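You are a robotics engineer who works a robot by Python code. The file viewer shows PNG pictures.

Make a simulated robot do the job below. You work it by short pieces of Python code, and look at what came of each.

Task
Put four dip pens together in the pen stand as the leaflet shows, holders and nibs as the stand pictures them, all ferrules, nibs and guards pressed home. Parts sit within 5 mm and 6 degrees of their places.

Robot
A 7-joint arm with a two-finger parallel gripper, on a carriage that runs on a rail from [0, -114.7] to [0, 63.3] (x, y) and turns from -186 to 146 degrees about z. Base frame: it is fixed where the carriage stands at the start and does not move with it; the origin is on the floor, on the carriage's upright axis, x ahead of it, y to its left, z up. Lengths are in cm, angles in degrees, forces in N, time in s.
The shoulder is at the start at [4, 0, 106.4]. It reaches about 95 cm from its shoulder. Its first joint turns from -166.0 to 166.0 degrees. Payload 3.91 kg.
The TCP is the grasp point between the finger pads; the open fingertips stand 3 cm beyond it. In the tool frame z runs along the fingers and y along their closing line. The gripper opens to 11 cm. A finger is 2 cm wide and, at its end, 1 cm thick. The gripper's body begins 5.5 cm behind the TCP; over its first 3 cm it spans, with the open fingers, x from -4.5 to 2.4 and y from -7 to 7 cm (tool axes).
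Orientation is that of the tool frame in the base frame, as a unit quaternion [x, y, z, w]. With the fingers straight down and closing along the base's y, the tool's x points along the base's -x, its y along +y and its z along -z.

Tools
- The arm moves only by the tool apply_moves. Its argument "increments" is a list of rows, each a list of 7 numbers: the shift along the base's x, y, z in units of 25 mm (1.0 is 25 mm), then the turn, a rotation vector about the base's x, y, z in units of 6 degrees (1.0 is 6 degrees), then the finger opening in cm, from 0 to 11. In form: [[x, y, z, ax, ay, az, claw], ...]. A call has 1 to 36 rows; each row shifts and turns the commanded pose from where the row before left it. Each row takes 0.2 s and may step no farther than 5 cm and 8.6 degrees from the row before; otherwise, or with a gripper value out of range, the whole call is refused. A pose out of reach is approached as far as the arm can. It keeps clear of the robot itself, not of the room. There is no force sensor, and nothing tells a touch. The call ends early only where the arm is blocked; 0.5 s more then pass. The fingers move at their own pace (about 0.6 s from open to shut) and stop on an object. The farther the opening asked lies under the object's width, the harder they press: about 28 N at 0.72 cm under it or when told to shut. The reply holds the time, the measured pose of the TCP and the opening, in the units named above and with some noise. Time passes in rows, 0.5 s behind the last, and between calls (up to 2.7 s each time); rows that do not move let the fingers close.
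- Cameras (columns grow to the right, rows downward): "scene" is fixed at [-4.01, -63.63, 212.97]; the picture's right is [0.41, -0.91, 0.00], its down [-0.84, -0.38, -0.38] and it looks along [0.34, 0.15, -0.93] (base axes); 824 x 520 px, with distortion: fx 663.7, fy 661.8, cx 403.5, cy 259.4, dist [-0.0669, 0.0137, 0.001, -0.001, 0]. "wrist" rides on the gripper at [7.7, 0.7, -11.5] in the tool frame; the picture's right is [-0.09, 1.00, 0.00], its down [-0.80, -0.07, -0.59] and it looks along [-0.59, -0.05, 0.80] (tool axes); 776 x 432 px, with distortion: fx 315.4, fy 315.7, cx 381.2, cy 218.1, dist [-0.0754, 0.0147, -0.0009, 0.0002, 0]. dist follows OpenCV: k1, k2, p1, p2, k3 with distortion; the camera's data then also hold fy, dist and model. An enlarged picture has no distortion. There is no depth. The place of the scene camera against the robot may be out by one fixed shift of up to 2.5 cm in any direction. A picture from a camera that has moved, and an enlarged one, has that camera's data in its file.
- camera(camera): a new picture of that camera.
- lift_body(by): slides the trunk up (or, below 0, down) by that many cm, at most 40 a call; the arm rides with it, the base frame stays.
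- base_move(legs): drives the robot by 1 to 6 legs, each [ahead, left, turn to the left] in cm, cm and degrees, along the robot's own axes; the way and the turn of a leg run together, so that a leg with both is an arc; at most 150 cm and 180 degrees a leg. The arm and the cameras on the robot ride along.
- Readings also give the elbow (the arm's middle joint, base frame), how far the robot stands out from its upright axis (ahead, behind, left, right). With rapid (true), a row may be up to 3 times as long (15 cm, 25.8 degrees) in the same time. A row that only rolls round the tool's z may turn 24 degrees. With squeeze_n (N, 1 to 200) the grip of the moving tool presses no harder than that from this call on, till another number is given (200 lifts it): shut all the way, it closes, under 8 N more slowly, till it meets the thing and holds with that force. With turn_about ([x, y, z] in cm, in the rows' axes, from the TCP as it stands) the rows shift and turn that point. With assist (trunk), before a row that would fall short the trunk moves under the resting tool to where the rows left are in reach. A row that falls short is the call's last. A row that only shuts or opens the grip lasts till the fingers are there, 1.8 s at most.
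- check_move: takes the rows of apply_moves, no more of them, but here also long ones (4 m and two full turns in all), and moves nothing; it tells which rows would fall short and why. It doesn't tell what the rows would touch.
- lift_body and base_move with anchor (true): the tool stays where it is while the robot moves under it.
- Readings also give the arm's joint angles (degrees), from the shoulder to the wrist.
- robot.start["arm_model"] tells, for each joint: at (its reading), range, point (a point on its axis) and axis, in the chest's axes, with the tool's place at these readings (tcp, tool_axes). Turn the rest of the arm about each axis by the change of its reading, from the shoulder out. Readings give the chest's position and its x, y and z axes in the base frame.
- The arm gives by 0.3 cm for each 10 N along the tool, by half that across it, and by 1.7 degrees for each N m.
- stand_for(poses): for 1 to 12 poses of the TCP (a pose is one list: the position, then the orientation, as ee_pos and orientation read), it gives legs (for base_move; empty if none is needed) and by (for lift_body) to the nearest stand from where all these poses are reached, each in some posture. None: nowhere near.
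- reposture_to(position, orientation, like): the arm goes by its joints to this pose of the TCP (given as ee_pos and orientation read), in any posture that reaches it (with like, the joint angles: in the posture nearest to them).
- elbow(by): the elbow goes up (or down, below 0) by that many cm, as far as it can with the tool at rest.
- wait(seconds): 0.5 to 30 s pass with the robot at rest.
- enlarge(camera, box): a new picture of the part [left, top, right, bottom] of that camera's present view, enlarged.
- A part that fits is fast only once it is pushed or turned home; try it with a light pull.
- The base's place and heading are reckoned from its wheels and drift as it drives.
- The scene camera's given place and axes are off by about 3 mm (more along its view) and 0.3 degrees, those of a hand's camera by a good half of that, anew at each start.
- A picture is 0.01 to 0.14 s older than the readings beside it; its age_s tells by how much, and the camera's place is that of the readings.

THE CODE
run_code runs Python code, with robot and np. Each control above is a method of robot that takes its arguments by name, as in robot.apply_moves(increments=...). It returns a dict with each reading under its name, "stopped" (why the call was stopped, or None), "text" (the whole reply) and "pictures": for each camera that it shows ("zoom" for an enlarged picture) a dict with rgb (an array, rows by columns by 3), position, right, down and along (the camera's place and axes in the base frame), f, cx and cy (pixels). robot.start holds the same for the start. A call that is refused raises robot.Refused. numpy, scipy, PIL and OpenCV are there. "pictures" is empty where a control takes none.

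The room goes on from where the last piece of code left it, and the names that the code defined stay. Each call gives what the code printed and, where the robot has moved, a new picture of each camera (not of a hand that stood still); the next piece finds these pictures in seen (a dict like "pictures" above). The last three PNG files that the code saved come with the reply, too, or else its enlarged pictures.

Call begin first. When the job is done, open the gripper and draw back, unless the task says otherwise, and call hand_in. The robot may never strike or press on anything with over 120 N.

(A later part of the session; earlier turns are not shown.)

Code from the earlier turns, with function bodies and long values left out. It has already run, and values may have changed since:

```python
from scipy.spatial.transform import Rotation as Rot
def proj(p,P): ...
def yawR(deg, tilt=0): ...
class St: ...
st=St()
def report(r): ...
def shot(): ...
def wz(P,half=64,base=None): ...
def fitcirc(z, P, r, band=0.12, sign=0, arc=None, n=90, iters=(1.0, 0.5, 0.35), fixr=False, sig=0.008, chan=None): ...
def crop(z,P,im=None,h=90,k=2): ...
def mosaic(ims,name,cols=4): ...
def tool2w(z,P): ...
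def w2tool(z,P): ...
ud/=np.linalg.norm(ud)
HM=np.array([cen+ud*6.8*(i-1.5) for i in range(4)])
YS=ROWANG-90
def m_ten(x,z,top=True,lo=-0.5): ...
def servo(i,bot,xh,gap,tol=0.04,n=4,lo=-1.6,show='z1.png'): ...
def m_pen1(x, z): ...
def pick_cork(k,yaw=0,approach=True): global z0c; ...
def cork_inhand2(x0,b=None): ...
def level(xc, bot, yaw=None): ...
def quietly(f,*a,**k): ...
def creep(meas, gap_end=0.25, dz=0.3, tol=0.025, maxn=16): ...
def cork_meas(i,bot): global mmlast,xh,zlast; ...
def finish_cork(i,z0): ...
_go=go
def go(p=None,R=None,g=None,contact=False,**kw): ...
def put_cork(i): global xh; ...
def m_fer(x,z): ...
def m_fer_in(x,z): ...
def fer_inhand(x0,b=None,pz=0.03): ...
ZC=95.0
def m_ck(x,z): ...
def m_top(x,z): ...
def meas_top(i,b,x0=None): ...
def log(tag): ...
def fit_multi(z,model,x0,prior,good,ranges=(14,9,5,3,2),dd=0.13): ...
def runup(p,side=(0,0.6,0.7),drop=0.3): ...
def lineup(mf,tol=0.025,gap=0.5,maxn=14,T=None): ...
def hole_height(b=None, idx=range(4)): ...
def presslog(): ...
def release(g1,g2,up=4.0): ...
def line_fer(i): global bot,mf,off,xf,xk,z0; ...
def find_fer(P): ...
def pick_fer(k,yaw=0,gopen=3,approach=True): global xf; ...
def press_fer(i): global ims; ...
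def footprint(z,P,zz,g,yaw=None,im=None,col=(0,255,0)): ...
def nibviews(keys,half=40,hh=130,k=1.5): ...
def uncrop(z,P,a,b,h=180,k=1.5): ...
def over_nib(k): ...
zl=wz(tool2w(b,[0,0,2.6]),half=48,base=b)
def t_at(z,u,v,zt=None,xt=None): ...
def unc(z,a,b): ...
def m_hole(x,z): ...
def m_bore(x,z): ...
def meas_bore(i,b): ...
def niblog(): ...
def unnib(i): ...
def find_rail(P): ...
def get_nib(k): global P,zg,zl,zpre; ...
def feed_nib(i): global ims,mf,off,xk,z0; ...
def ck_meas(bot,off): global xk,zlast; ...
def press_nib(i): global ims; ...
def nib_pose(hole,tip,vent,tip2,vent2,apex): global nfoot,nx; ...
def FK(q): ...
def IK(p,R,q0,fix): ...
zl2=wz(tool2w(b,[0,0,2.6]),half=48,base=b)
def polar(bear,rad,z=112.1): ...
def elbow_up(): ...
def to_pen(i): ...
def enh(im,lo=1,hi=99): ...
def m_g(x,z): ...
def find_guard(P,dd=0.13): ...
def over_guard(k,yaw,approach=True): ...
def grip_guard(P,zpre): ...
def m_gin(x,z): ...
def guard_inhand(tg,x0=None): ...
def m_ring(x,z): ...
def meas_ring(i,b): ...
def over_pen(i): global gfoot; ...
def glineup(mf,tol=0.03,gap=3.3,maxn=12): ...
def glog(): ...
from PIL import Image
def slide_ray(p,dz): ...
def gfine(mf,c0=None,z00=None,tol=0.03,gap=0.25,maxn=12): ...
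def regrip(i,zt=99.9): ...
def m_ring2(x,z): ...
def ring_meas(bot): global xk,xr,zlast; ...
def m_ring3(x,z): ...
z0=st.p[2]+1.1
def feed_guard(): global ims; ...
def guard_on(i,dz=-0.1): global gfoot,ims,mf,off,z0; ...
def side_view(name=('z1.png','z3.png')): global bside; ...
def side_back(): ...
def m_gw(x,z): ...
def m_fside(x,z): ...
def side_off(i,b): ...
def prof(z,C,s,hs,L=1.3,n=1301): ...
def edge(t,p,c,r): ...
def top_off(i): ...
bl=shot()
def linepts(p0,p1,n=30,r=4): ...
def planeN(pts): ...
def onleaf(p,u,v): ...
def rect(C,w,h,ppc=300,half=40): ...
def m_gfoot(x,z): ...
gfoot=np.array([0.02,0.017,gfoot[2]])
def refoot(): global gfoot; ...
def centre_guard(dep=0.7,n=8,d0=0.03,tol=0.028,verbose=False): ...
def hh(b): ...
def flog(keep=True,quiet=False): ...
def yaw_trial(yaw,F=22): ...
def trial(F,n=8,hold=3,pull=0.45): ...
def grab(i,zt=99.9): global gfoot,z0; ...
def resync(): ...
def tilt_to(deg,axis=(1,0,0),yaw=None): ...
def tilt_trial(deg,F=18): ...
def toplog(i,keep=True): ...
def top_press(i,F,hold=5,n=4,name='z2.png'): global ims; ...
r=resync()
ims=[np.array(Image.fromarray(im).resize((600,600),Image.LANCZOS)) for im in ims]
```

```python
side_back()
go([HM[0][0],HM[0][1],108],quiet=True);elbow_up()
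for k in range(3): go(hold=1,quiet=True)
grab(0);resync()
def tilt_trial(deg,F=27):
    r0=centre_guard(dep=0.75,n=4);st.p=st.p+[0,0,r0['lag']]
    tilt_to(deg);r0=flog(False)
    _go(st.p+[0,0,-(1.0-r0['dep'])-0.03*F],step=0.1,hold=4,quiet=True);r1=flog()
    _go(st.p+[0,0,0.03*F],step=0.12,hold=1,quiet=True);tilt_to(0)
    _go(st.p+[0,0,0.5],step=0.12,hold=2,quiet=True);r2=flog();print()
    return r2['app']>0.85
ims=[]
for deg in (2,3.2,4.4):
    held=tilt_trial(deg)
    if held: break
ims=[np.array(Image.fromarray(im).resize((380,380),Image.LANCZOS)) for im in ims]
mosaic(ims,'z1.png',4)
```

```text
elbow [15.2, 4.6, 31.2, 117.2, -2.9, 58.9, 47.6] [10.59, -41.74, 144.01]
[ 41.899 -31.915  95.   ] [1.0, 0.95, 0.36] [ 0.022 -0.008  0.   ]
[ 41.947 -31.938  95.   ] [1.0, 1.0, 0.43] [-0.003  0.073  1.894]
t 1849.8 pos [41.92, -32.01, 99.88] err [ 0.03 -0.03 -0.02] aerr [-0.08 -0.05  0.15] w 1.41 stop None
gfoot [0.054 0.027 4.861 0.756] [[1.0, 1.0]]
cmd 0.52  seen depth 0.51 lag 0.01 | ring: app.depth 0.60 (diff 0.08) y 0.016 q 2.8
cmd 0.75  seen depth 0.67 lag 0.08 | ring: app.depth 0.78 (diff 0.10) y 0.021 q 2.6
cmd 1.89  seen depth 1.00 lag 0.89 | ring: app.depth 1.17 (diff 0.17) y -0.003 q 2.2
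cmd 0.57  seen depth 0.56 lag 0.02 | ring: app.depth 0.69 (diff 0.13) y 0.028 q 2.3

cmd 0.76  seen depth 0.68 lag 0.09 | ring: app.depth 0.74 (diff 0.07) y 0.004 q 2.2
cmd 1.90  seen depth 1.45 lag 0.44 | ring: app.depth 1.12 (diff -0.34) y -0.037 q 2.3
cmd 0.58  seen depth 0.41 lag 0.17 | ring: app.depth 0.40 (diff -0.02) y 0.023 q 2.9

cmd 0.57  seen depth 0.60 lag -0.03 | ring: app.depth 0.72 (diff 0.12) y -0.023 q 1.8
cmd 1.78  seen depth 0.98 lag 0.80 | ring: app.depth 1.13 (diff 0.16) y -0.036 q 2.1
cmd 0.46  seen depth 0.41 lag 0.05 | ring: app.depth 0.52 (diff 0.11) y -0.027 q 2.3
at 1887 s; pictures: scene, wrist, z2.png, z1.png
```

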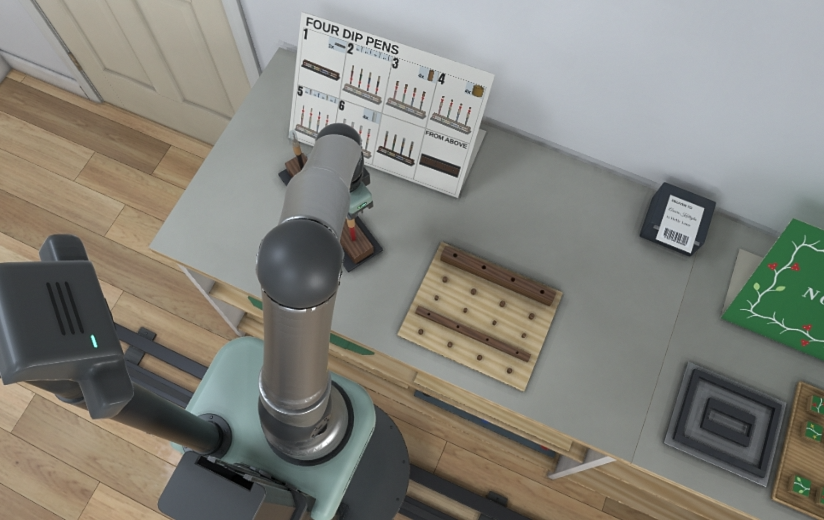

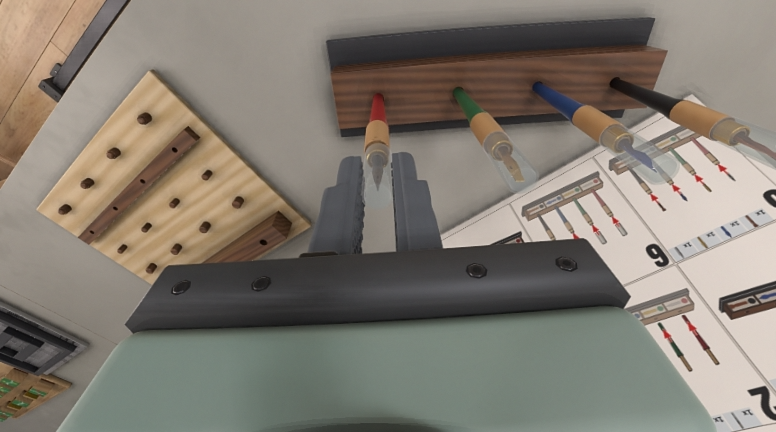

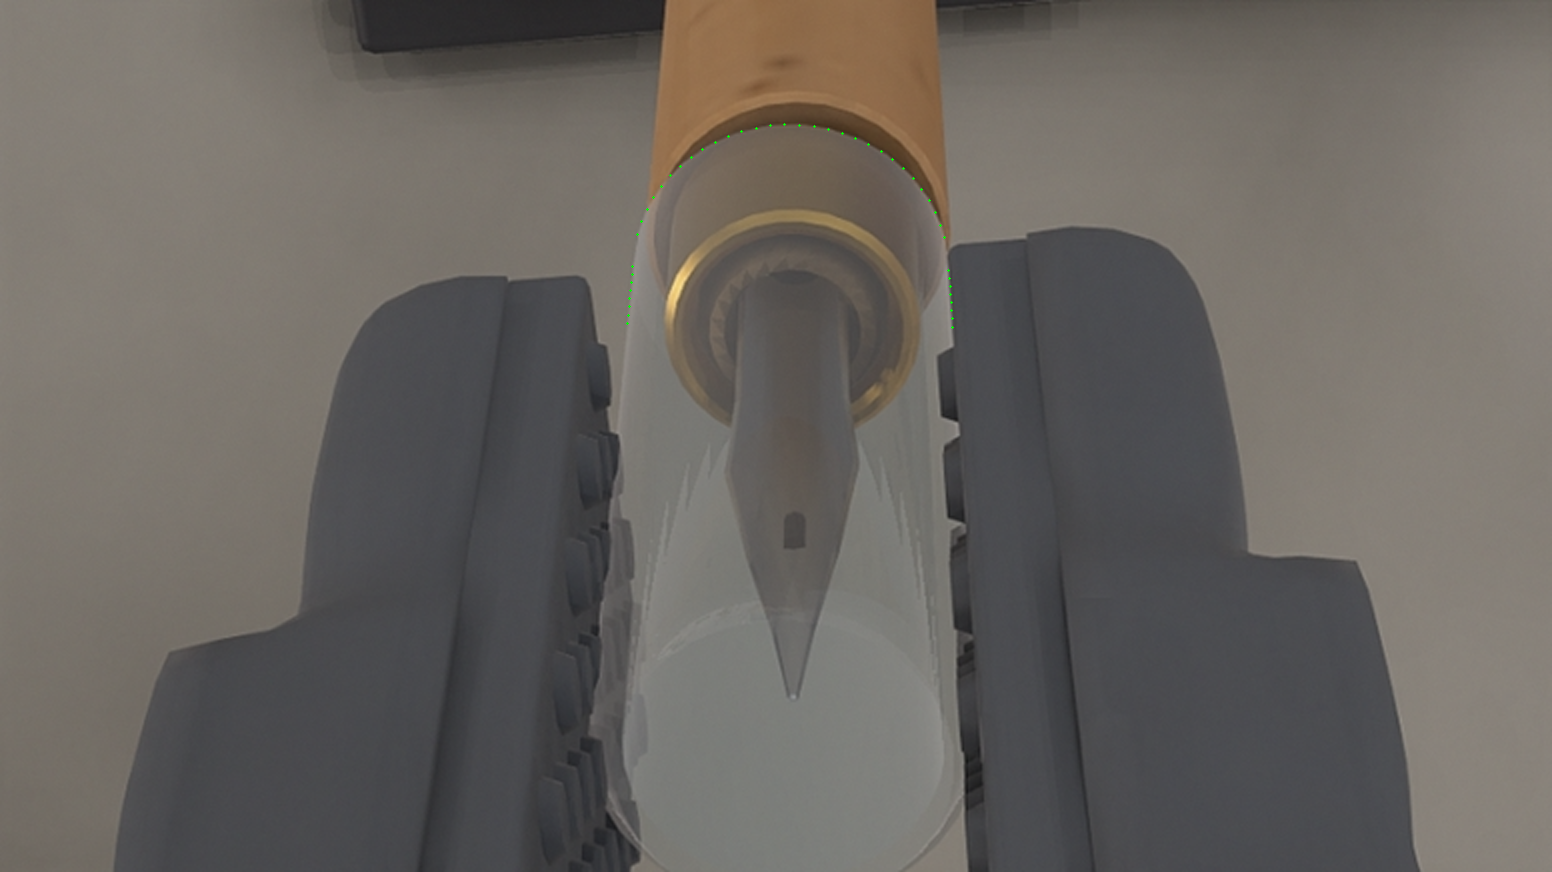

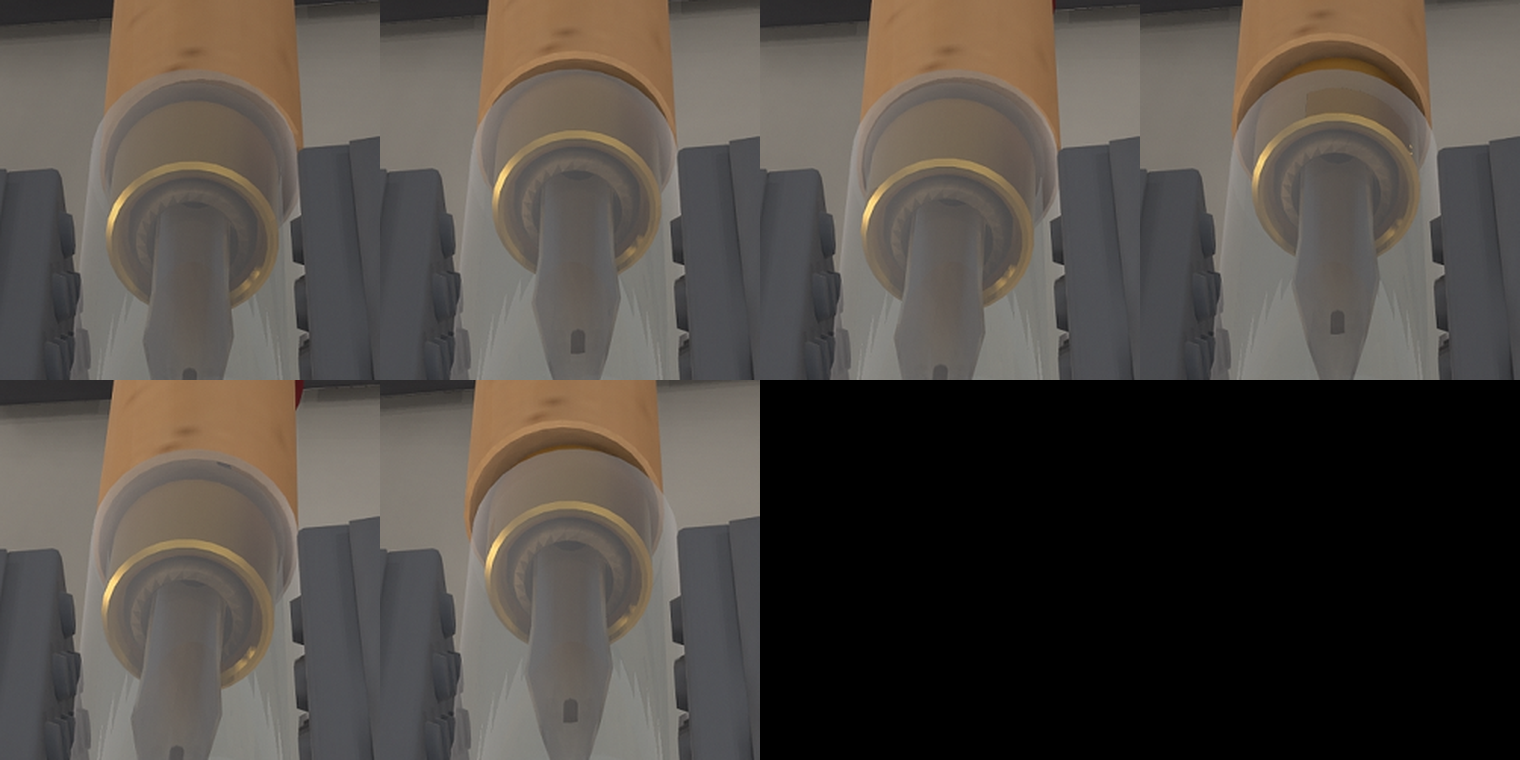

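```python
ims=[]
r0=centre_guard(dep=0.35,n=5);st.p=st.p+[0,0,r0['lag']]
_go([st.p[0],st.p[1],z0-1.7],step=1.5,hold=4,quiet=True);flog()
_go([st.p[0],st.p[1],z0-0.5],step=0.15,hold=2,quiet=True);flog();print()
r0=centre_guard(dep=0.7,n=4);st.p=st.p+[0,0,r0['lag']]
_go([st.p[0],st.p[1],z0-1.55],step=0.12,hold=2,quiet=True);flog()
for y in (-35,35,0):
    _go(R=yawR(YS+y),astep=5,hold=2,quiet=True);flog()
_go([st.p[0],st.p[1],z0-0.5],step=0.15,hold=2,quiet=True);flog()
ims=[np.array(Image.fromarray(im).resize((380,380),Image.LANCZOS)) for im in ims]
mosaic(ims,'z1.png',4)
```

```text
cmd 1.70  seen depth 0.97 lag 0.73 | ring: app.depth 1.17 (diff 0.20) y 0.046 q 2.1
cmd 0.50  seen depth 0.57 lag -0.07 | ring: app.depth 0.57 (diff 0.00) y 0.010 q 3.0

cmd 1.55  seen depth 1.06 lag 0.49 | ring: app.depth 1.09 (diff 0.03) y 0.040 q 2.8
cmd 1.55  seen depth 0.97 lag 0.58 | ring: app.depth 1.09 (diff 0.13) y 0.060 q 2.2
cmd 1.55  seen depth 1.06 lag 0.49 | ring: app.depth 1.10 (diff 0.04) y -0.050 q 2.5
cmd 1.55  seen depth 1.02 lag 0.53 | ring: app.depth 1.13 (diff 0.12) y 0.031 q 2.2
cmd 0.50  seen depth 0.52 lag -0.02 | ring: app.depth 0.57 (diff 0.05) y 0.011 q 3.0
at 1906 s; pictures: scene, wrist, z1.png
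```

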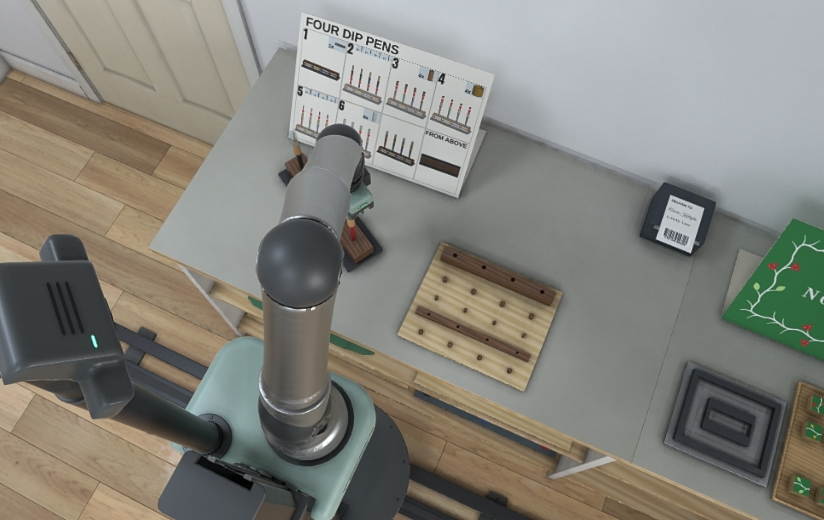

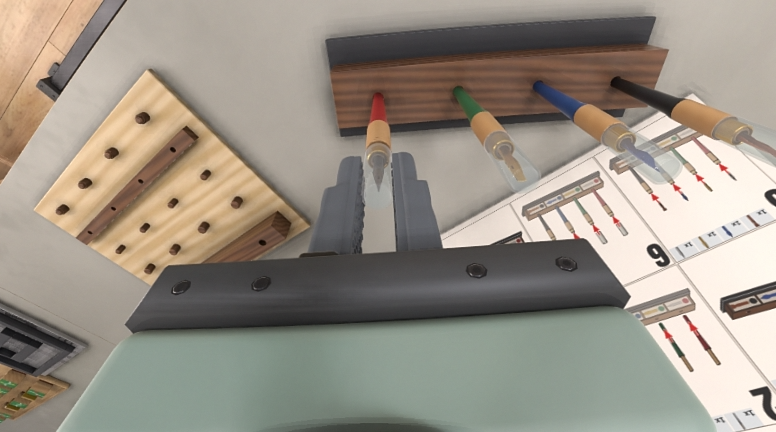

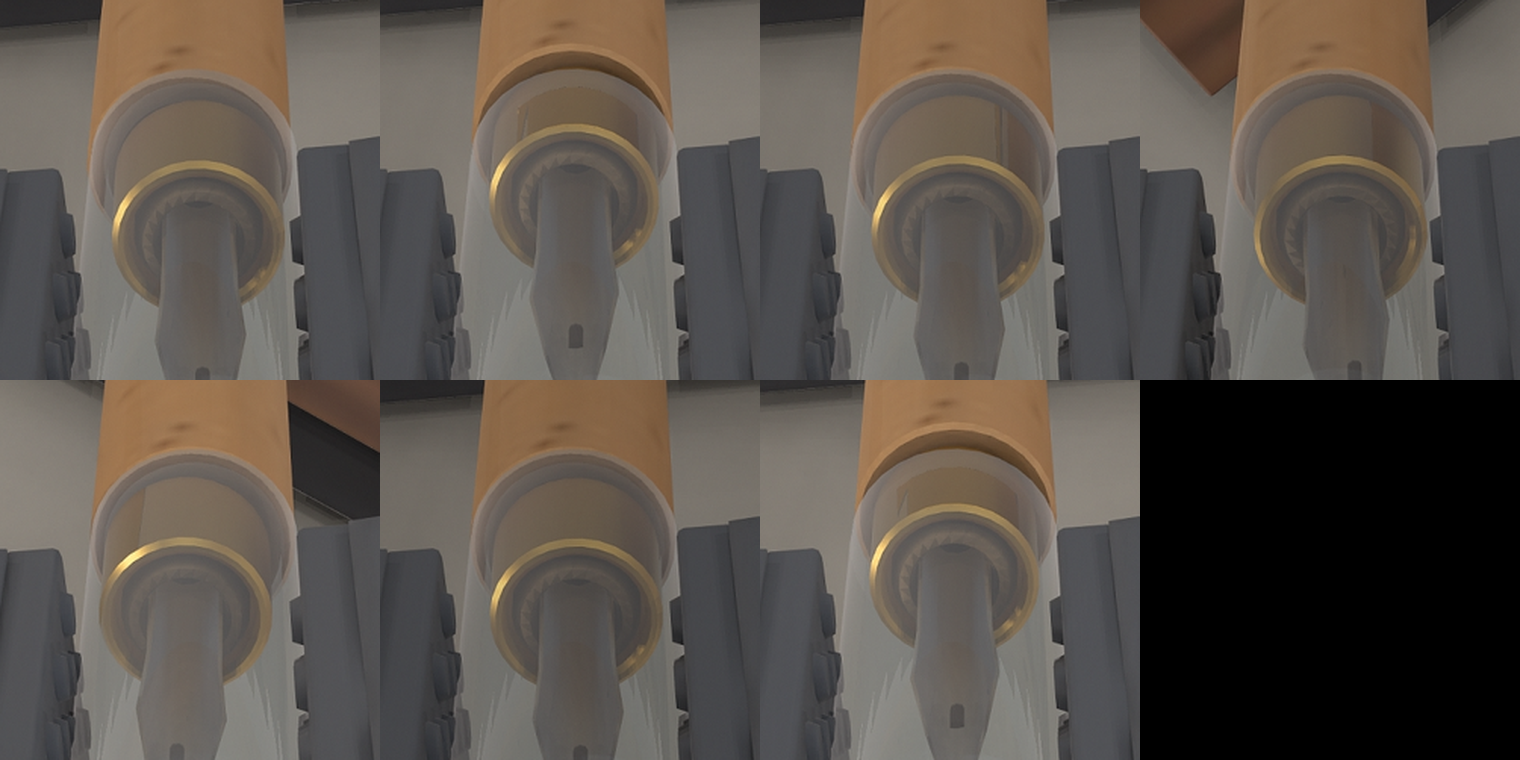

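```python
def bind_trial(deg,F=18):
    r0=centre_guard(dep=0.78,n=4);st.p=st.p+[0,0,r0['lag']]
    tilt_to(deg);r0=flog()
    zb=st.p[2]-(1.0-r0['dep'])
    for dz in (0.05,-0.15,-0.35,-0.03*F):
        _go([st.p[0],st.p[1],zb+dz],step=0.08,hold=2,quiet=True);r1=flog(dz<-0.4 or dz>0)
    _go(st.p+[0,0,0.03*F],step=0.12,hold=1,quiet=True);tilt_to(0)
    _go(st.p+[0,0,0.5],step=0.12,hold=2,quiet=True);r2=flog();print()
    return r2['app']>0.85
ims=[]
for deg in (5.5,7):
    held=bind_trial(deg)
    if held: break
ims=[np.array(Image.fromarray(im).resize((380,380),Image.LANCZOS)) for im in ims]
mosaic(ims,'z1.png',4)
```

```text
cmd 0.76  seen depth 0.74 lag 0.03 | ring: app.depth 0.83 (diff 0.09) y -0.029 q 2.0
cmd 0.98  seen depth 0.85 lag 0.12 | ring: app.depth 0.93 (diff 0.08) y -0.032 q 2.0
cmd 1.18  seen depth 0.91 lag 0.26 | ring: app.depth 1.02 (diff 0.11) y -0.013 q 1.5
cmd 1.38  seen depth 0.93 lag 0.45 | ring: app.depth 1.05 (diff 0.12) y -0.022 q 2.0
cmd 1.57  seen depth 0.93 lag 0.63 | ring: app.depth 1.11 (diff 0.17) y -0.036 q 1.9
cmd 0.51  seen depth 0.60 lag -0.09 | ring: app.depth 0.66 (diff 0.06) y 0.049 q 3.0

cmd 0.81  seen depth 0.76 lag 0.05 | ring: app.depth 0.84 (diff 0.07) y -0.030 q 1.7
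cmd 1.00  seen depth 0.79 lag 0.21 | ring: app.depth 0.86 (diff 0.08) y -0.035 q 1.8
cmd 1.20  seen depth 0.80 lag 0.39 | ring: app.depth 0.91 (diff 0.11) y -0.029 q 2.0
cmd 1.40  seen depth 0.91 lag 0.49 | ring: app.depth 0.99 (diff 0.08) y -0.030 q 2.2
cmd 1.59  seen depth 0.92 lag 0.67 | ring: app.depth 1.11 (diff 0.19) y 0.002 q 1.8
cmd 0.52  seen depth 0.67 lag -0.15 | ring: app.depth 0.61 (diff -0.06) y 0.011 q 3.0
at 1930 s; pictures: scene, wrist, z1.png
```

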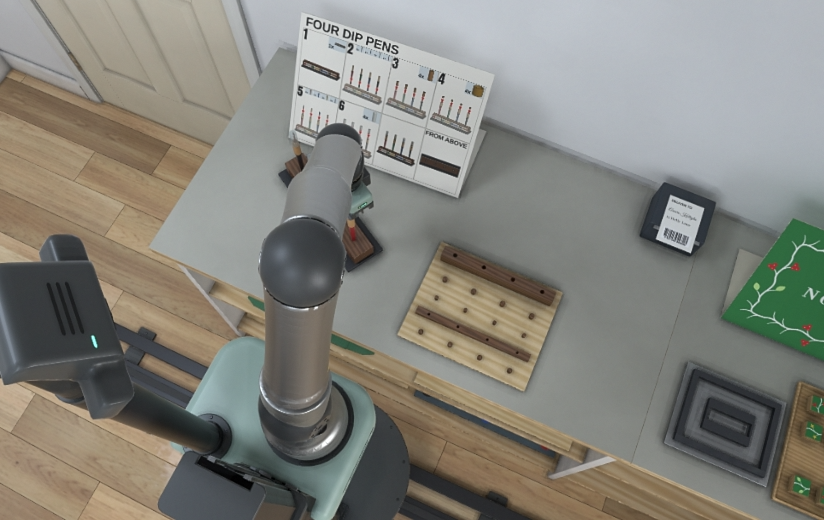

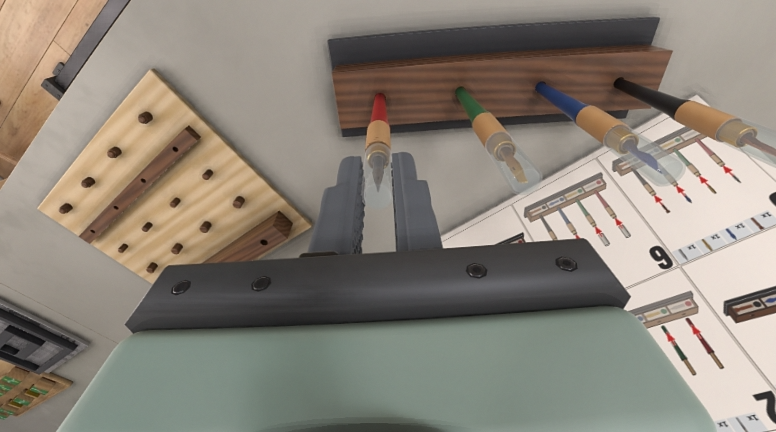

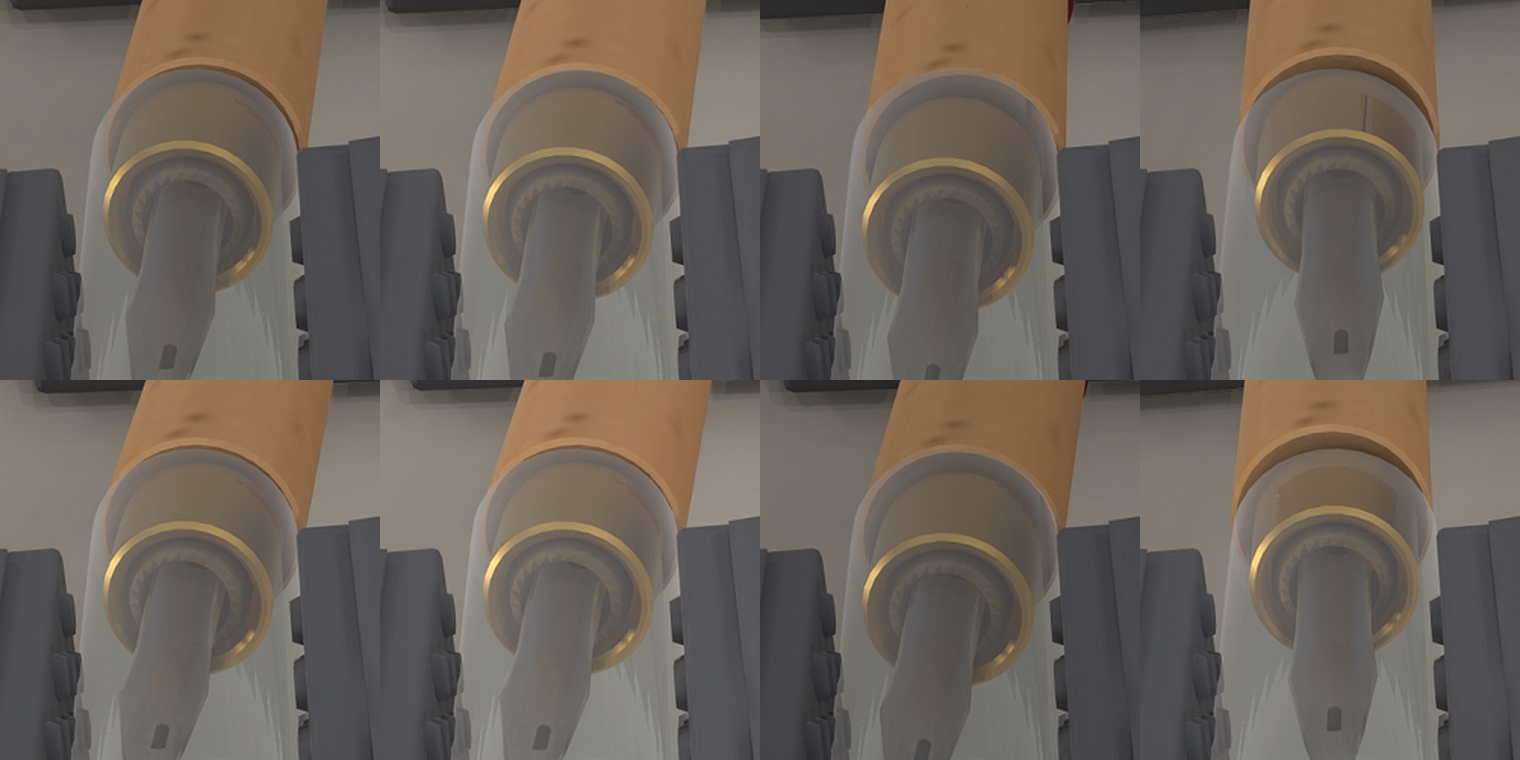

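```python
def stand_shift():
    b=shot();O=[]
    for i in range(4):
        u,v=proj(b,HM[i])[0]
        if v>232 or u<40 or u>736: continue
        z=wz(HM[i],half=48,base=b);f=fitcirc(z,HM[i],0.462,sign=1,band=0.2,arc=(100,260),fixr=True,n=50,iters=(1,.5,.25))
        if f['inl']>0.6: O.append(f['P']-HM[i])
    return np.mean(O,0).round(2) if O else None
ims=[]
r0=centre_guard(dep=0.6,n=4);st.p=st.p+[0,0,r0['lag']];p0=st.p.copy();print(stand_shift())
for s in (0.4,0.6):
    _go(p0+s*np.array([ud[0],ud[1],0]),step=0.08,hold=2,quiet=True);r0=flog();print('   stand',stand_shift())
    zb=st.p[2]-(1.0-r0['dep'])
    for dz in (0.2,0.05,-0.1,-0.25,-0.5):
        _go([st.p[0],st.p[1],zb+dz],step=0.08,hold=1,quiet=True);r1=flog(dz<-0.4)
    _go([st.p[0],st.p[1],zb],step=0.12,quiet=True);_go([p0[0],p0[1],zb],step=0.1,hold=1,quiet=True)
    _go(p0+[0,0,0.1],step=0.12,hold=2,quiet=True);r2=flog();print('   stand',stand_shift())
    if r2['app']>0.85: break
ims=[np.array(Image.fromarray(im).resize((380,380),Image.LANCZOS)) for im in ims]
mosaic(ims,'z1.png',3)
```

```text
[-0.04  0.1   0.  ]
cmd 0.68  seen depth 0.76 lag -0.08 | ring: app.depth 0.81 (diff 0.05) y -0.014 q 2.4
   stand [0.03 0.08 0.  ]
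cmd 0.72  seen depth 0.75 lag -0.03 | ring: app.depth 0.81 (diff 0.07) y -0.015 q 2.4
cmd 0.87  seen depth 0.88 lag -0.01 | ring: app.depth 0.93 (diff 0.05) y -0.010 q 2.4
cmd 1.02  seen depth 1.01 lag 0.01 | ring: app.depth 1.05 (diff 0.04) y -0.011 q 2.3
cmd 1.17  seen depth 1.06 lag 0.11 | ring: app.depth 1.09 (diff 0.03) y 0.024 q 2.3
cmd 1.42  seen depth 1.09 lag 0.33 | ring: app.depth 1.17 (diff 0.08) y 0.030 q 2.2
cmd 0.58  seen depth 0.62 lag -0.04 | ring: app.depth 0.59 (diff -0.04) y 0.004 q 2.9
   stand [-0.03  0.02  0.  ]
cmd 0.68  seen depth 0.69 lag -0.01 | ring: app.depth 0.74 (diff 0.05) y -0.009 q 2.2
   stand [0.01 0.11 0.  ]
cmd 0.79  seen depth 0.77 lag 0.03 | ring: app.depth 0.85 (diff 0.08) y -0.007 q 2.1
cmd 0.94  seen depth 0.89 lag 0.05 | ring: app.depth 0.94 (diff 0.05) y -0.005 q 2.4
cmd 1.09  seen depth 1.01 lag 0.08 | ring: app.depth 1.07 (diff 0.06) y -0.005 q 2.2
cmd 1.24  seen depth 1.07 lag 0.18 | ring: app.depth 1.12 (diff 0.05) y 0.036 q 2.3
cmd 1.49  seen depth 1.00 lag 0.49 | ring: app.depth 1.13 (diff 0.13) y 0.048 q 2.2
cmd 0.58  seen depth 0.52 lag 0.07 | ring: app.depth 0.54 (diff 0.03) y -0.002 q 3.0
   stand [-0.13  0.03  0.  ]
at 1954 s; pictures: scene, wrist, z1.png
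```

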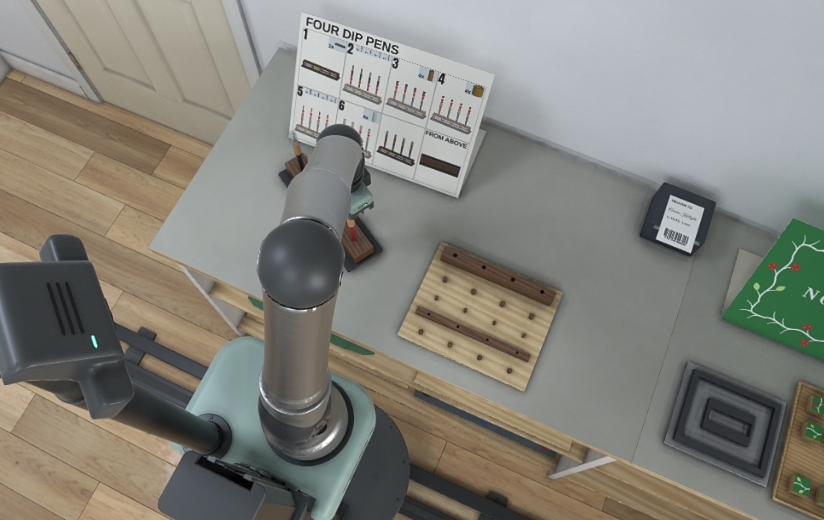

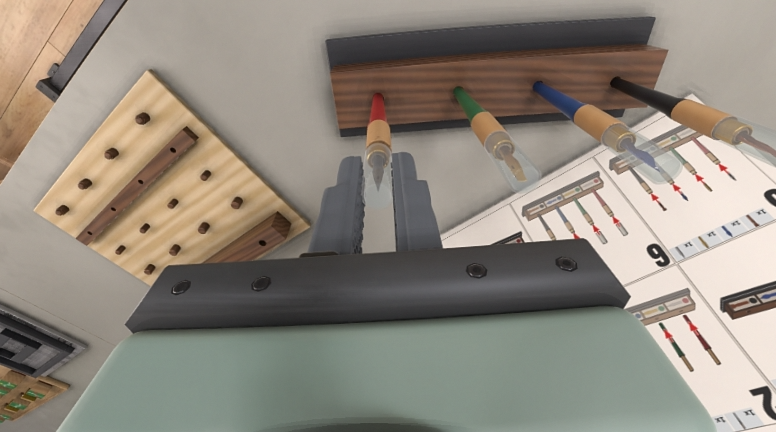

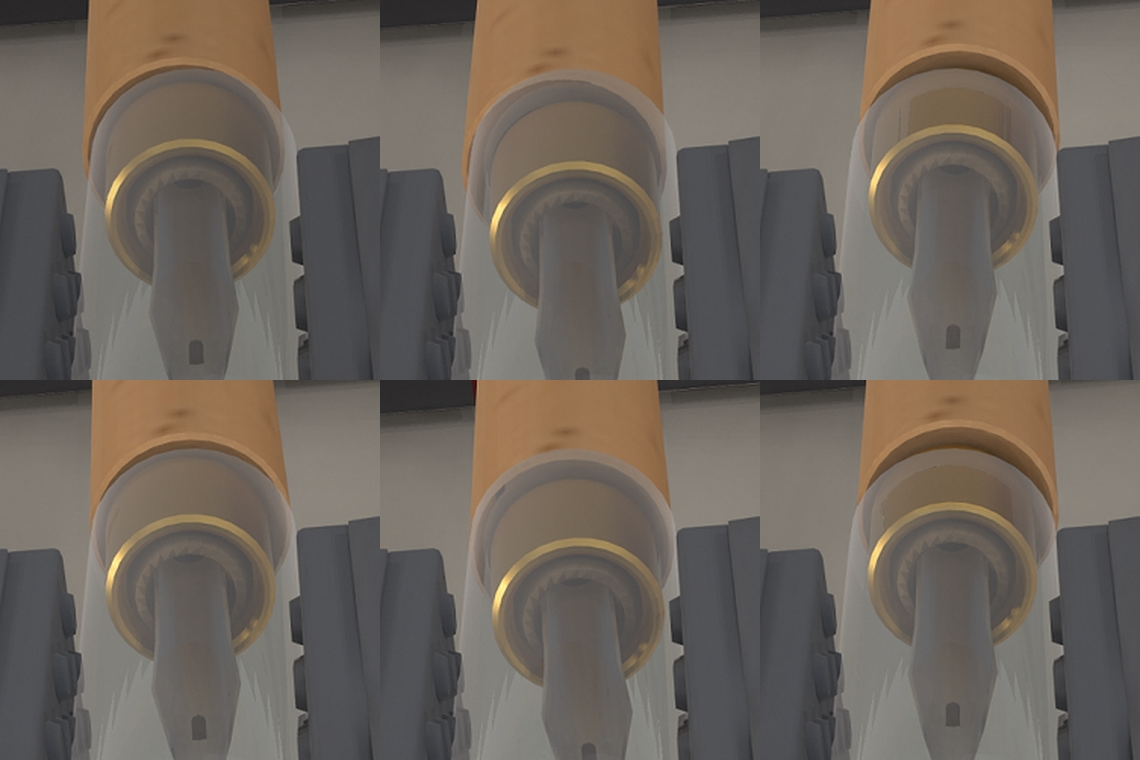

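```python
import inspect
print(st.p, st.g, z0)
r=robot.camera(camera='wrist')
print(r['text'][:800])
```

```text
[ 41.838 -31.99  100.289] 0 100.87141175270384
taken
at 1954 s; pictures: none, as the robot has not moved
```

```python
import os, glob
print(os.getcwd());print(sorted(glob.glob('*.png'),key=os.path.getmtime))
r=robot.camera(camera='scene');im=r['pictures']['scene']['rgb']
Image.fromarray(im).resize((1648,1040),Image.LANCZOS).save('z1.png')
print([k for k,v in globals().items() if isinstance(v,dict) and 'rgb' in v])
```

```text
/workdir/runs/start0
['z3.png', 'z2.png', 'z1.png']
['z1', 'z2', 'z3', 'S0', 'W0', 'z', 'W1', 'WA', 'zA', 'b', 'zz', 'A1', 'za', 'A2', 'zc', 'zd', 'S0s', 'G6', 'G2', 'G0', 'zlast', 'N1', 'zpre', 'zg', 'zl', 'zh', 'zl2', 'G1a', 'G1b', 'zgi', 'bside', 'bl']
at 1954 s; pictures: z1.png
```

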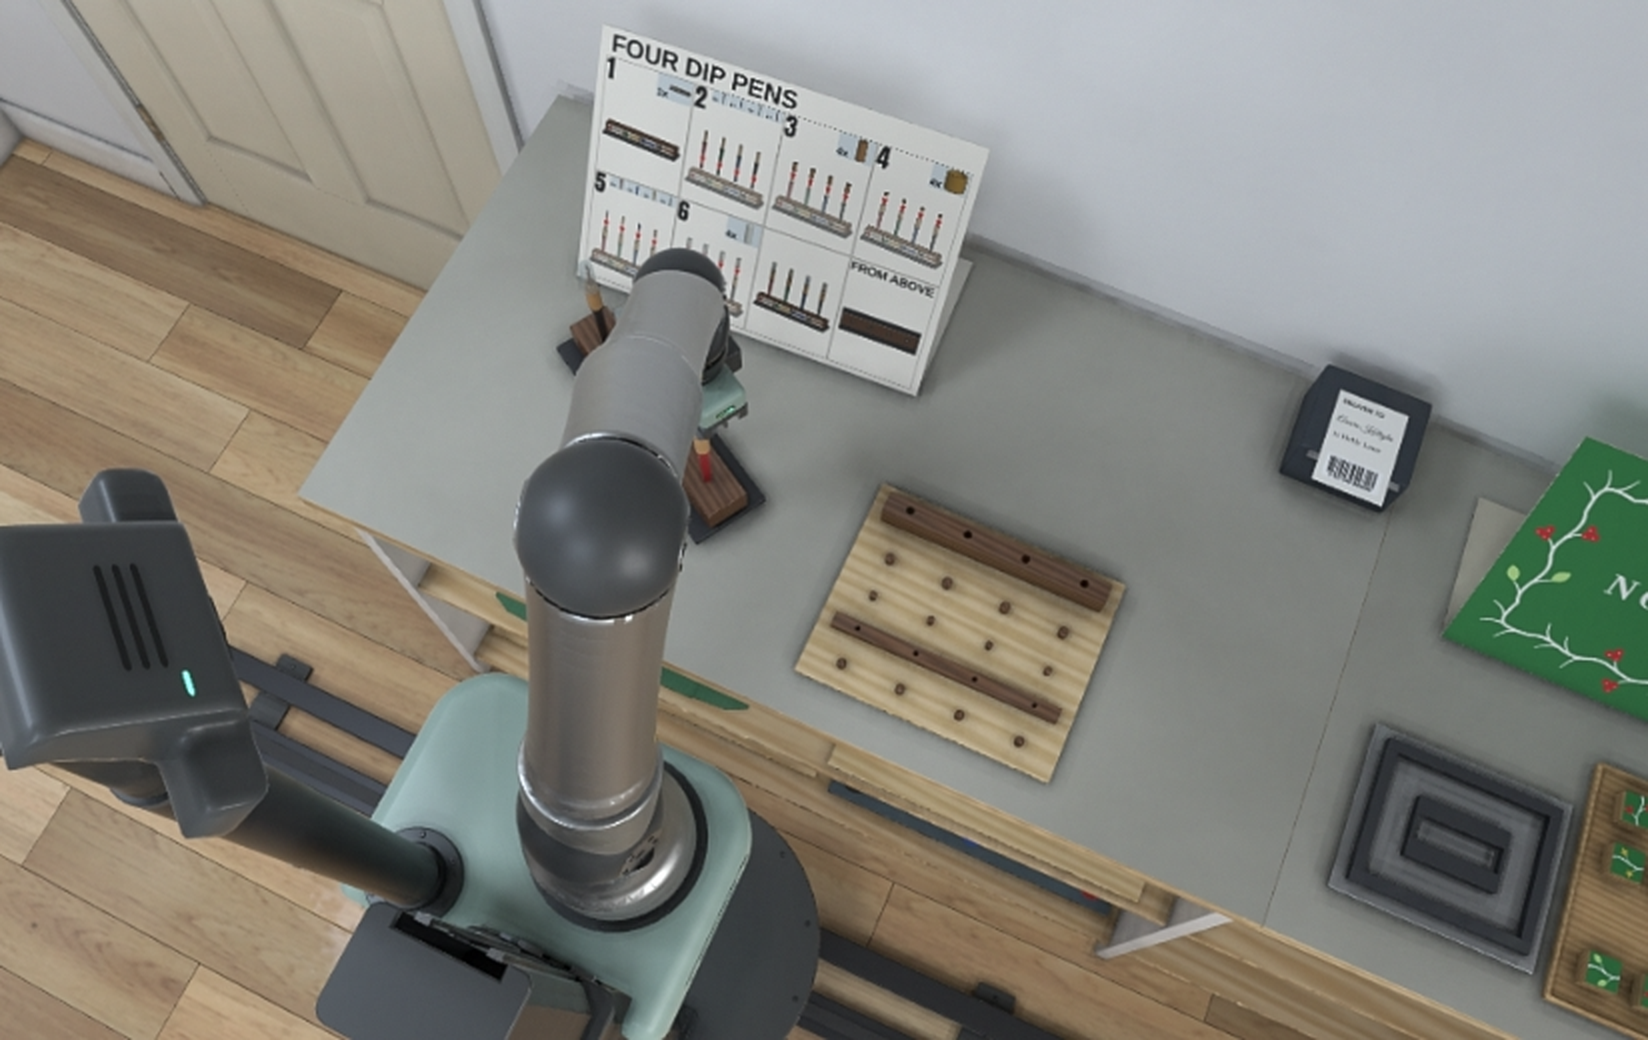

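```python
for k in ['zl','zl2','bl','zg','zh','zgi','G6','G2','G0','G1a','G1b']:
    v=globals()[k];print(k,v['rgb'].shape,np.round(v['position'],1),round(v['f']))
Image.fromarray(zl['rgb']).save('z1.png');Image.fromarray(zl2['rgb']).save('z2.png');Image.fromarray(bl['rgb']).resize((1552,864),Image.LANCZOS).save('z3.png')
```

```text
zl (436, 776, 3) [ 26.3 -65.1  99.7] 2534
zl2 (436, 776, 3) [ 32.  -53.9 123.4] 2534
bl (432, 776, 3) [ 49.9 -39.7  99.9] 315
zg (436, 776, 3) [ 26.3 -65.1  96.2] 2534
zh (436, 776, 3) [ 26.3 -58.6  99.8] 3010
zgi (436, 776, 3) [ 45.9  -9.8 117.3] 1840
G6 (436, 776, 3) [ 35.6 -25.3 117.3] 1045
G2 (436, 776, 3) [ 35.6 -25.3 117.3] 1238
G0 (436, 776, 3) [ 35.6 -25.3 117.3] 1238
G1a (436, 776, 3) [ 28.9 -45.4 102.3] 1888
G1b (436, 776, 3) [ 33.2 -55.  103.4] 1884
at 1954 s; pictures: z1.png, z2.png, z3.png
```

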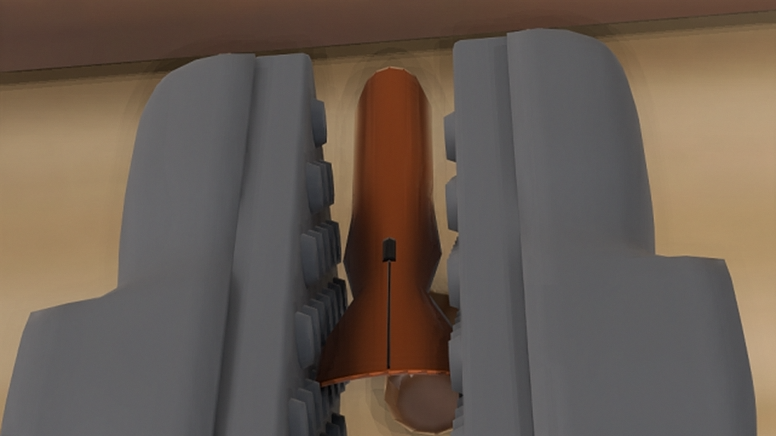

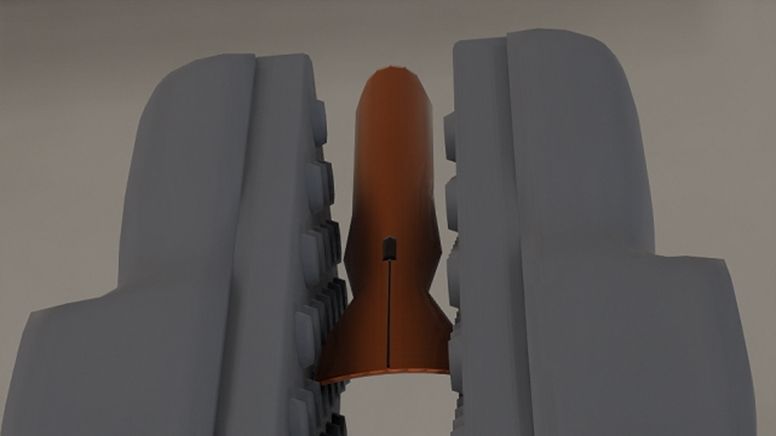

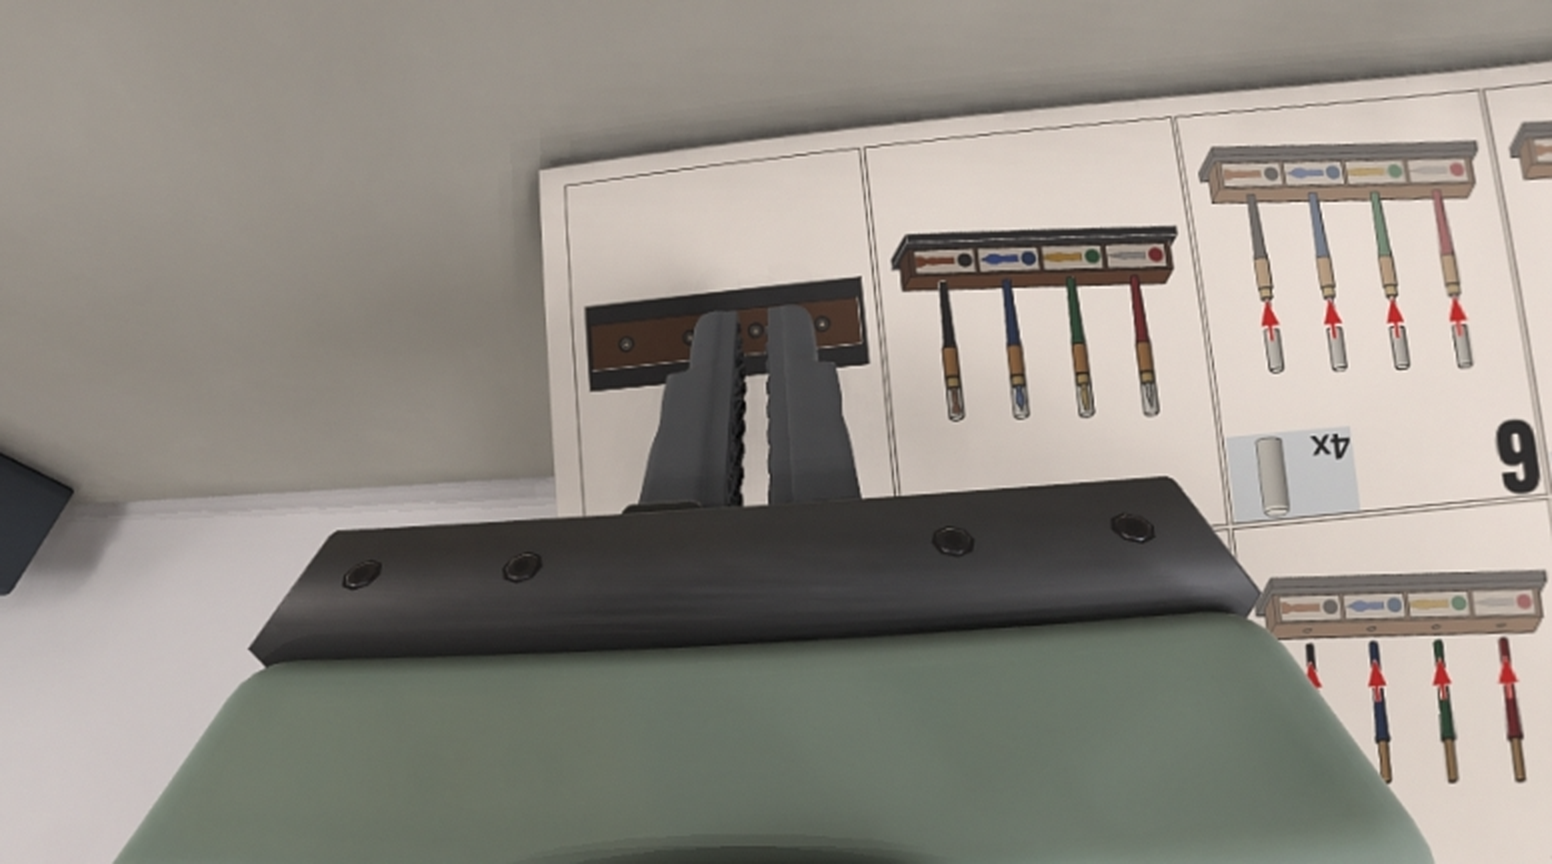

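```python
ims=[]
r=resync();print(r)
r0=centre_guard(n=5,verbose=True);print(r0)
lag=r0['lag'];L=[]
def lg():
    r=flog(False,True);L.append((z0-st.p[2],r['dep'],r['lag'],r['app'],r['q']));print('cmd %.3f dep %.3f lag %.3f app %.3f y %.3f q %.1f'%(z0-st.p[2],r['dep'],r['lag'],r['app'],r['y'],r['q']))
for d in (0.8,0.9,1.0,1.1,1.3,1.7):
    _go([st.p[0],st.p[1],z0-d-lag],step=0.1,hold=1,quiet=True);lg()
_go(hold=3,quiet=True)
for d in [1.4,1.2]+list(np.arange(1.12,0.6,-0.04)):
    _go([st.p[0],st.p[1],z0-d-lag],step=0.1,hold=0,quiet=True);lg()
```

```text
{'lag': np.float64(0.0625481992767618), 'dep': np.float64(0.5202498290839941), 'app': np.float64(0.5439327444045023), 'y': np.float64(-0.0016358007512747783), 'q': 2.92}
   centre 0: ex 0.001 ey 0.001 q 3.0
{'lag': np.float64(0.02785197163403552), 'dep': np.float64(0.6721480283659673), 'app': np.float64(0.699237580135704), 'y': np.float64(0.0009166179958895147), 'q': 3.0}
cmd 0.828 dep 0.794 lag 0.034 app 0.823 y 0.008 q 3.0
cmd 0.928 dep 0.913 lag 0.014 app 0.934 y 0.006 q 3.0
cmd 1.028 dep 0.952 lag 0.076 app 0.993 y 0.030 q 3.0
cmd 1.128 dep 0.957 lag 0.171 app 1.000 y 0.031 q 3.0
cmd 1.328 dep 0.986 lag 0.342 app 1.051 y 0.045 q 2.9
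cmd 1.728 dep 1.372 lag 0.356 app 1.045 y 0.021 q 3.0
cmd 1.428 dep 1.036 lag 0.391 app 1.010 y 0.025 q 3.0
cmd 1.228 dep 1.004 lag 0.224 app 0.992 y 0.017 q 3.0
cmd 1.148 dep 0.993 lag 0.155 app 1.033 y 0.016 q 3.0
cmd 1.108 dep 1.005 lag 0.103 app 0.988 y 0.007 q 3.0
cmd 1.068 dep 0.985 lag 0.083 app 0.969 y -0.008 q 3.0
cmd 1.028 dep 0.980 lag 0.048 app 0.968 y -0.007 q 3.0
cmd 0.988 dep 0.981 lag 0.007 app 0.967 y -0.008 q 3.0
cmd 0.948 dep 0.966 lag -0.019 app 0.956 y -0.007 q 3.0
cmd 0.908 dep 0.968 lag -0.060 app 0.956 y -0.006 q 3.0
cmd 0.868 dep 0.902 lag -0.034 app 0.919 y 0.023 q 3.0
cmd 0.828 dep 0.864 lag -0.036 app 0.866 y 0.025 q 2.9
cmd 0.788 dep 0.862 lag -0.074 app 0.865 y 0.024 q 3.0
cmd 0.748 dep 0.790 lag -0.042 app 0.802 y 0.019 q 3.0
cmd 0.708 dep 0.765 lag -0.058 app 0.761 y 0.025 q 2.9
cmd 0.668 dep 0.756 lag -0.088 app 0.762 y 0.024 q 2.9
cmd 0.628 dep 0.729 lag -0.102 app 0.735 y 0.021 q 3.0
at 1966 s; pictures: scene, wrist, 5763_zoom.png, 5764_zoom.png, 5765_zoom.png
```

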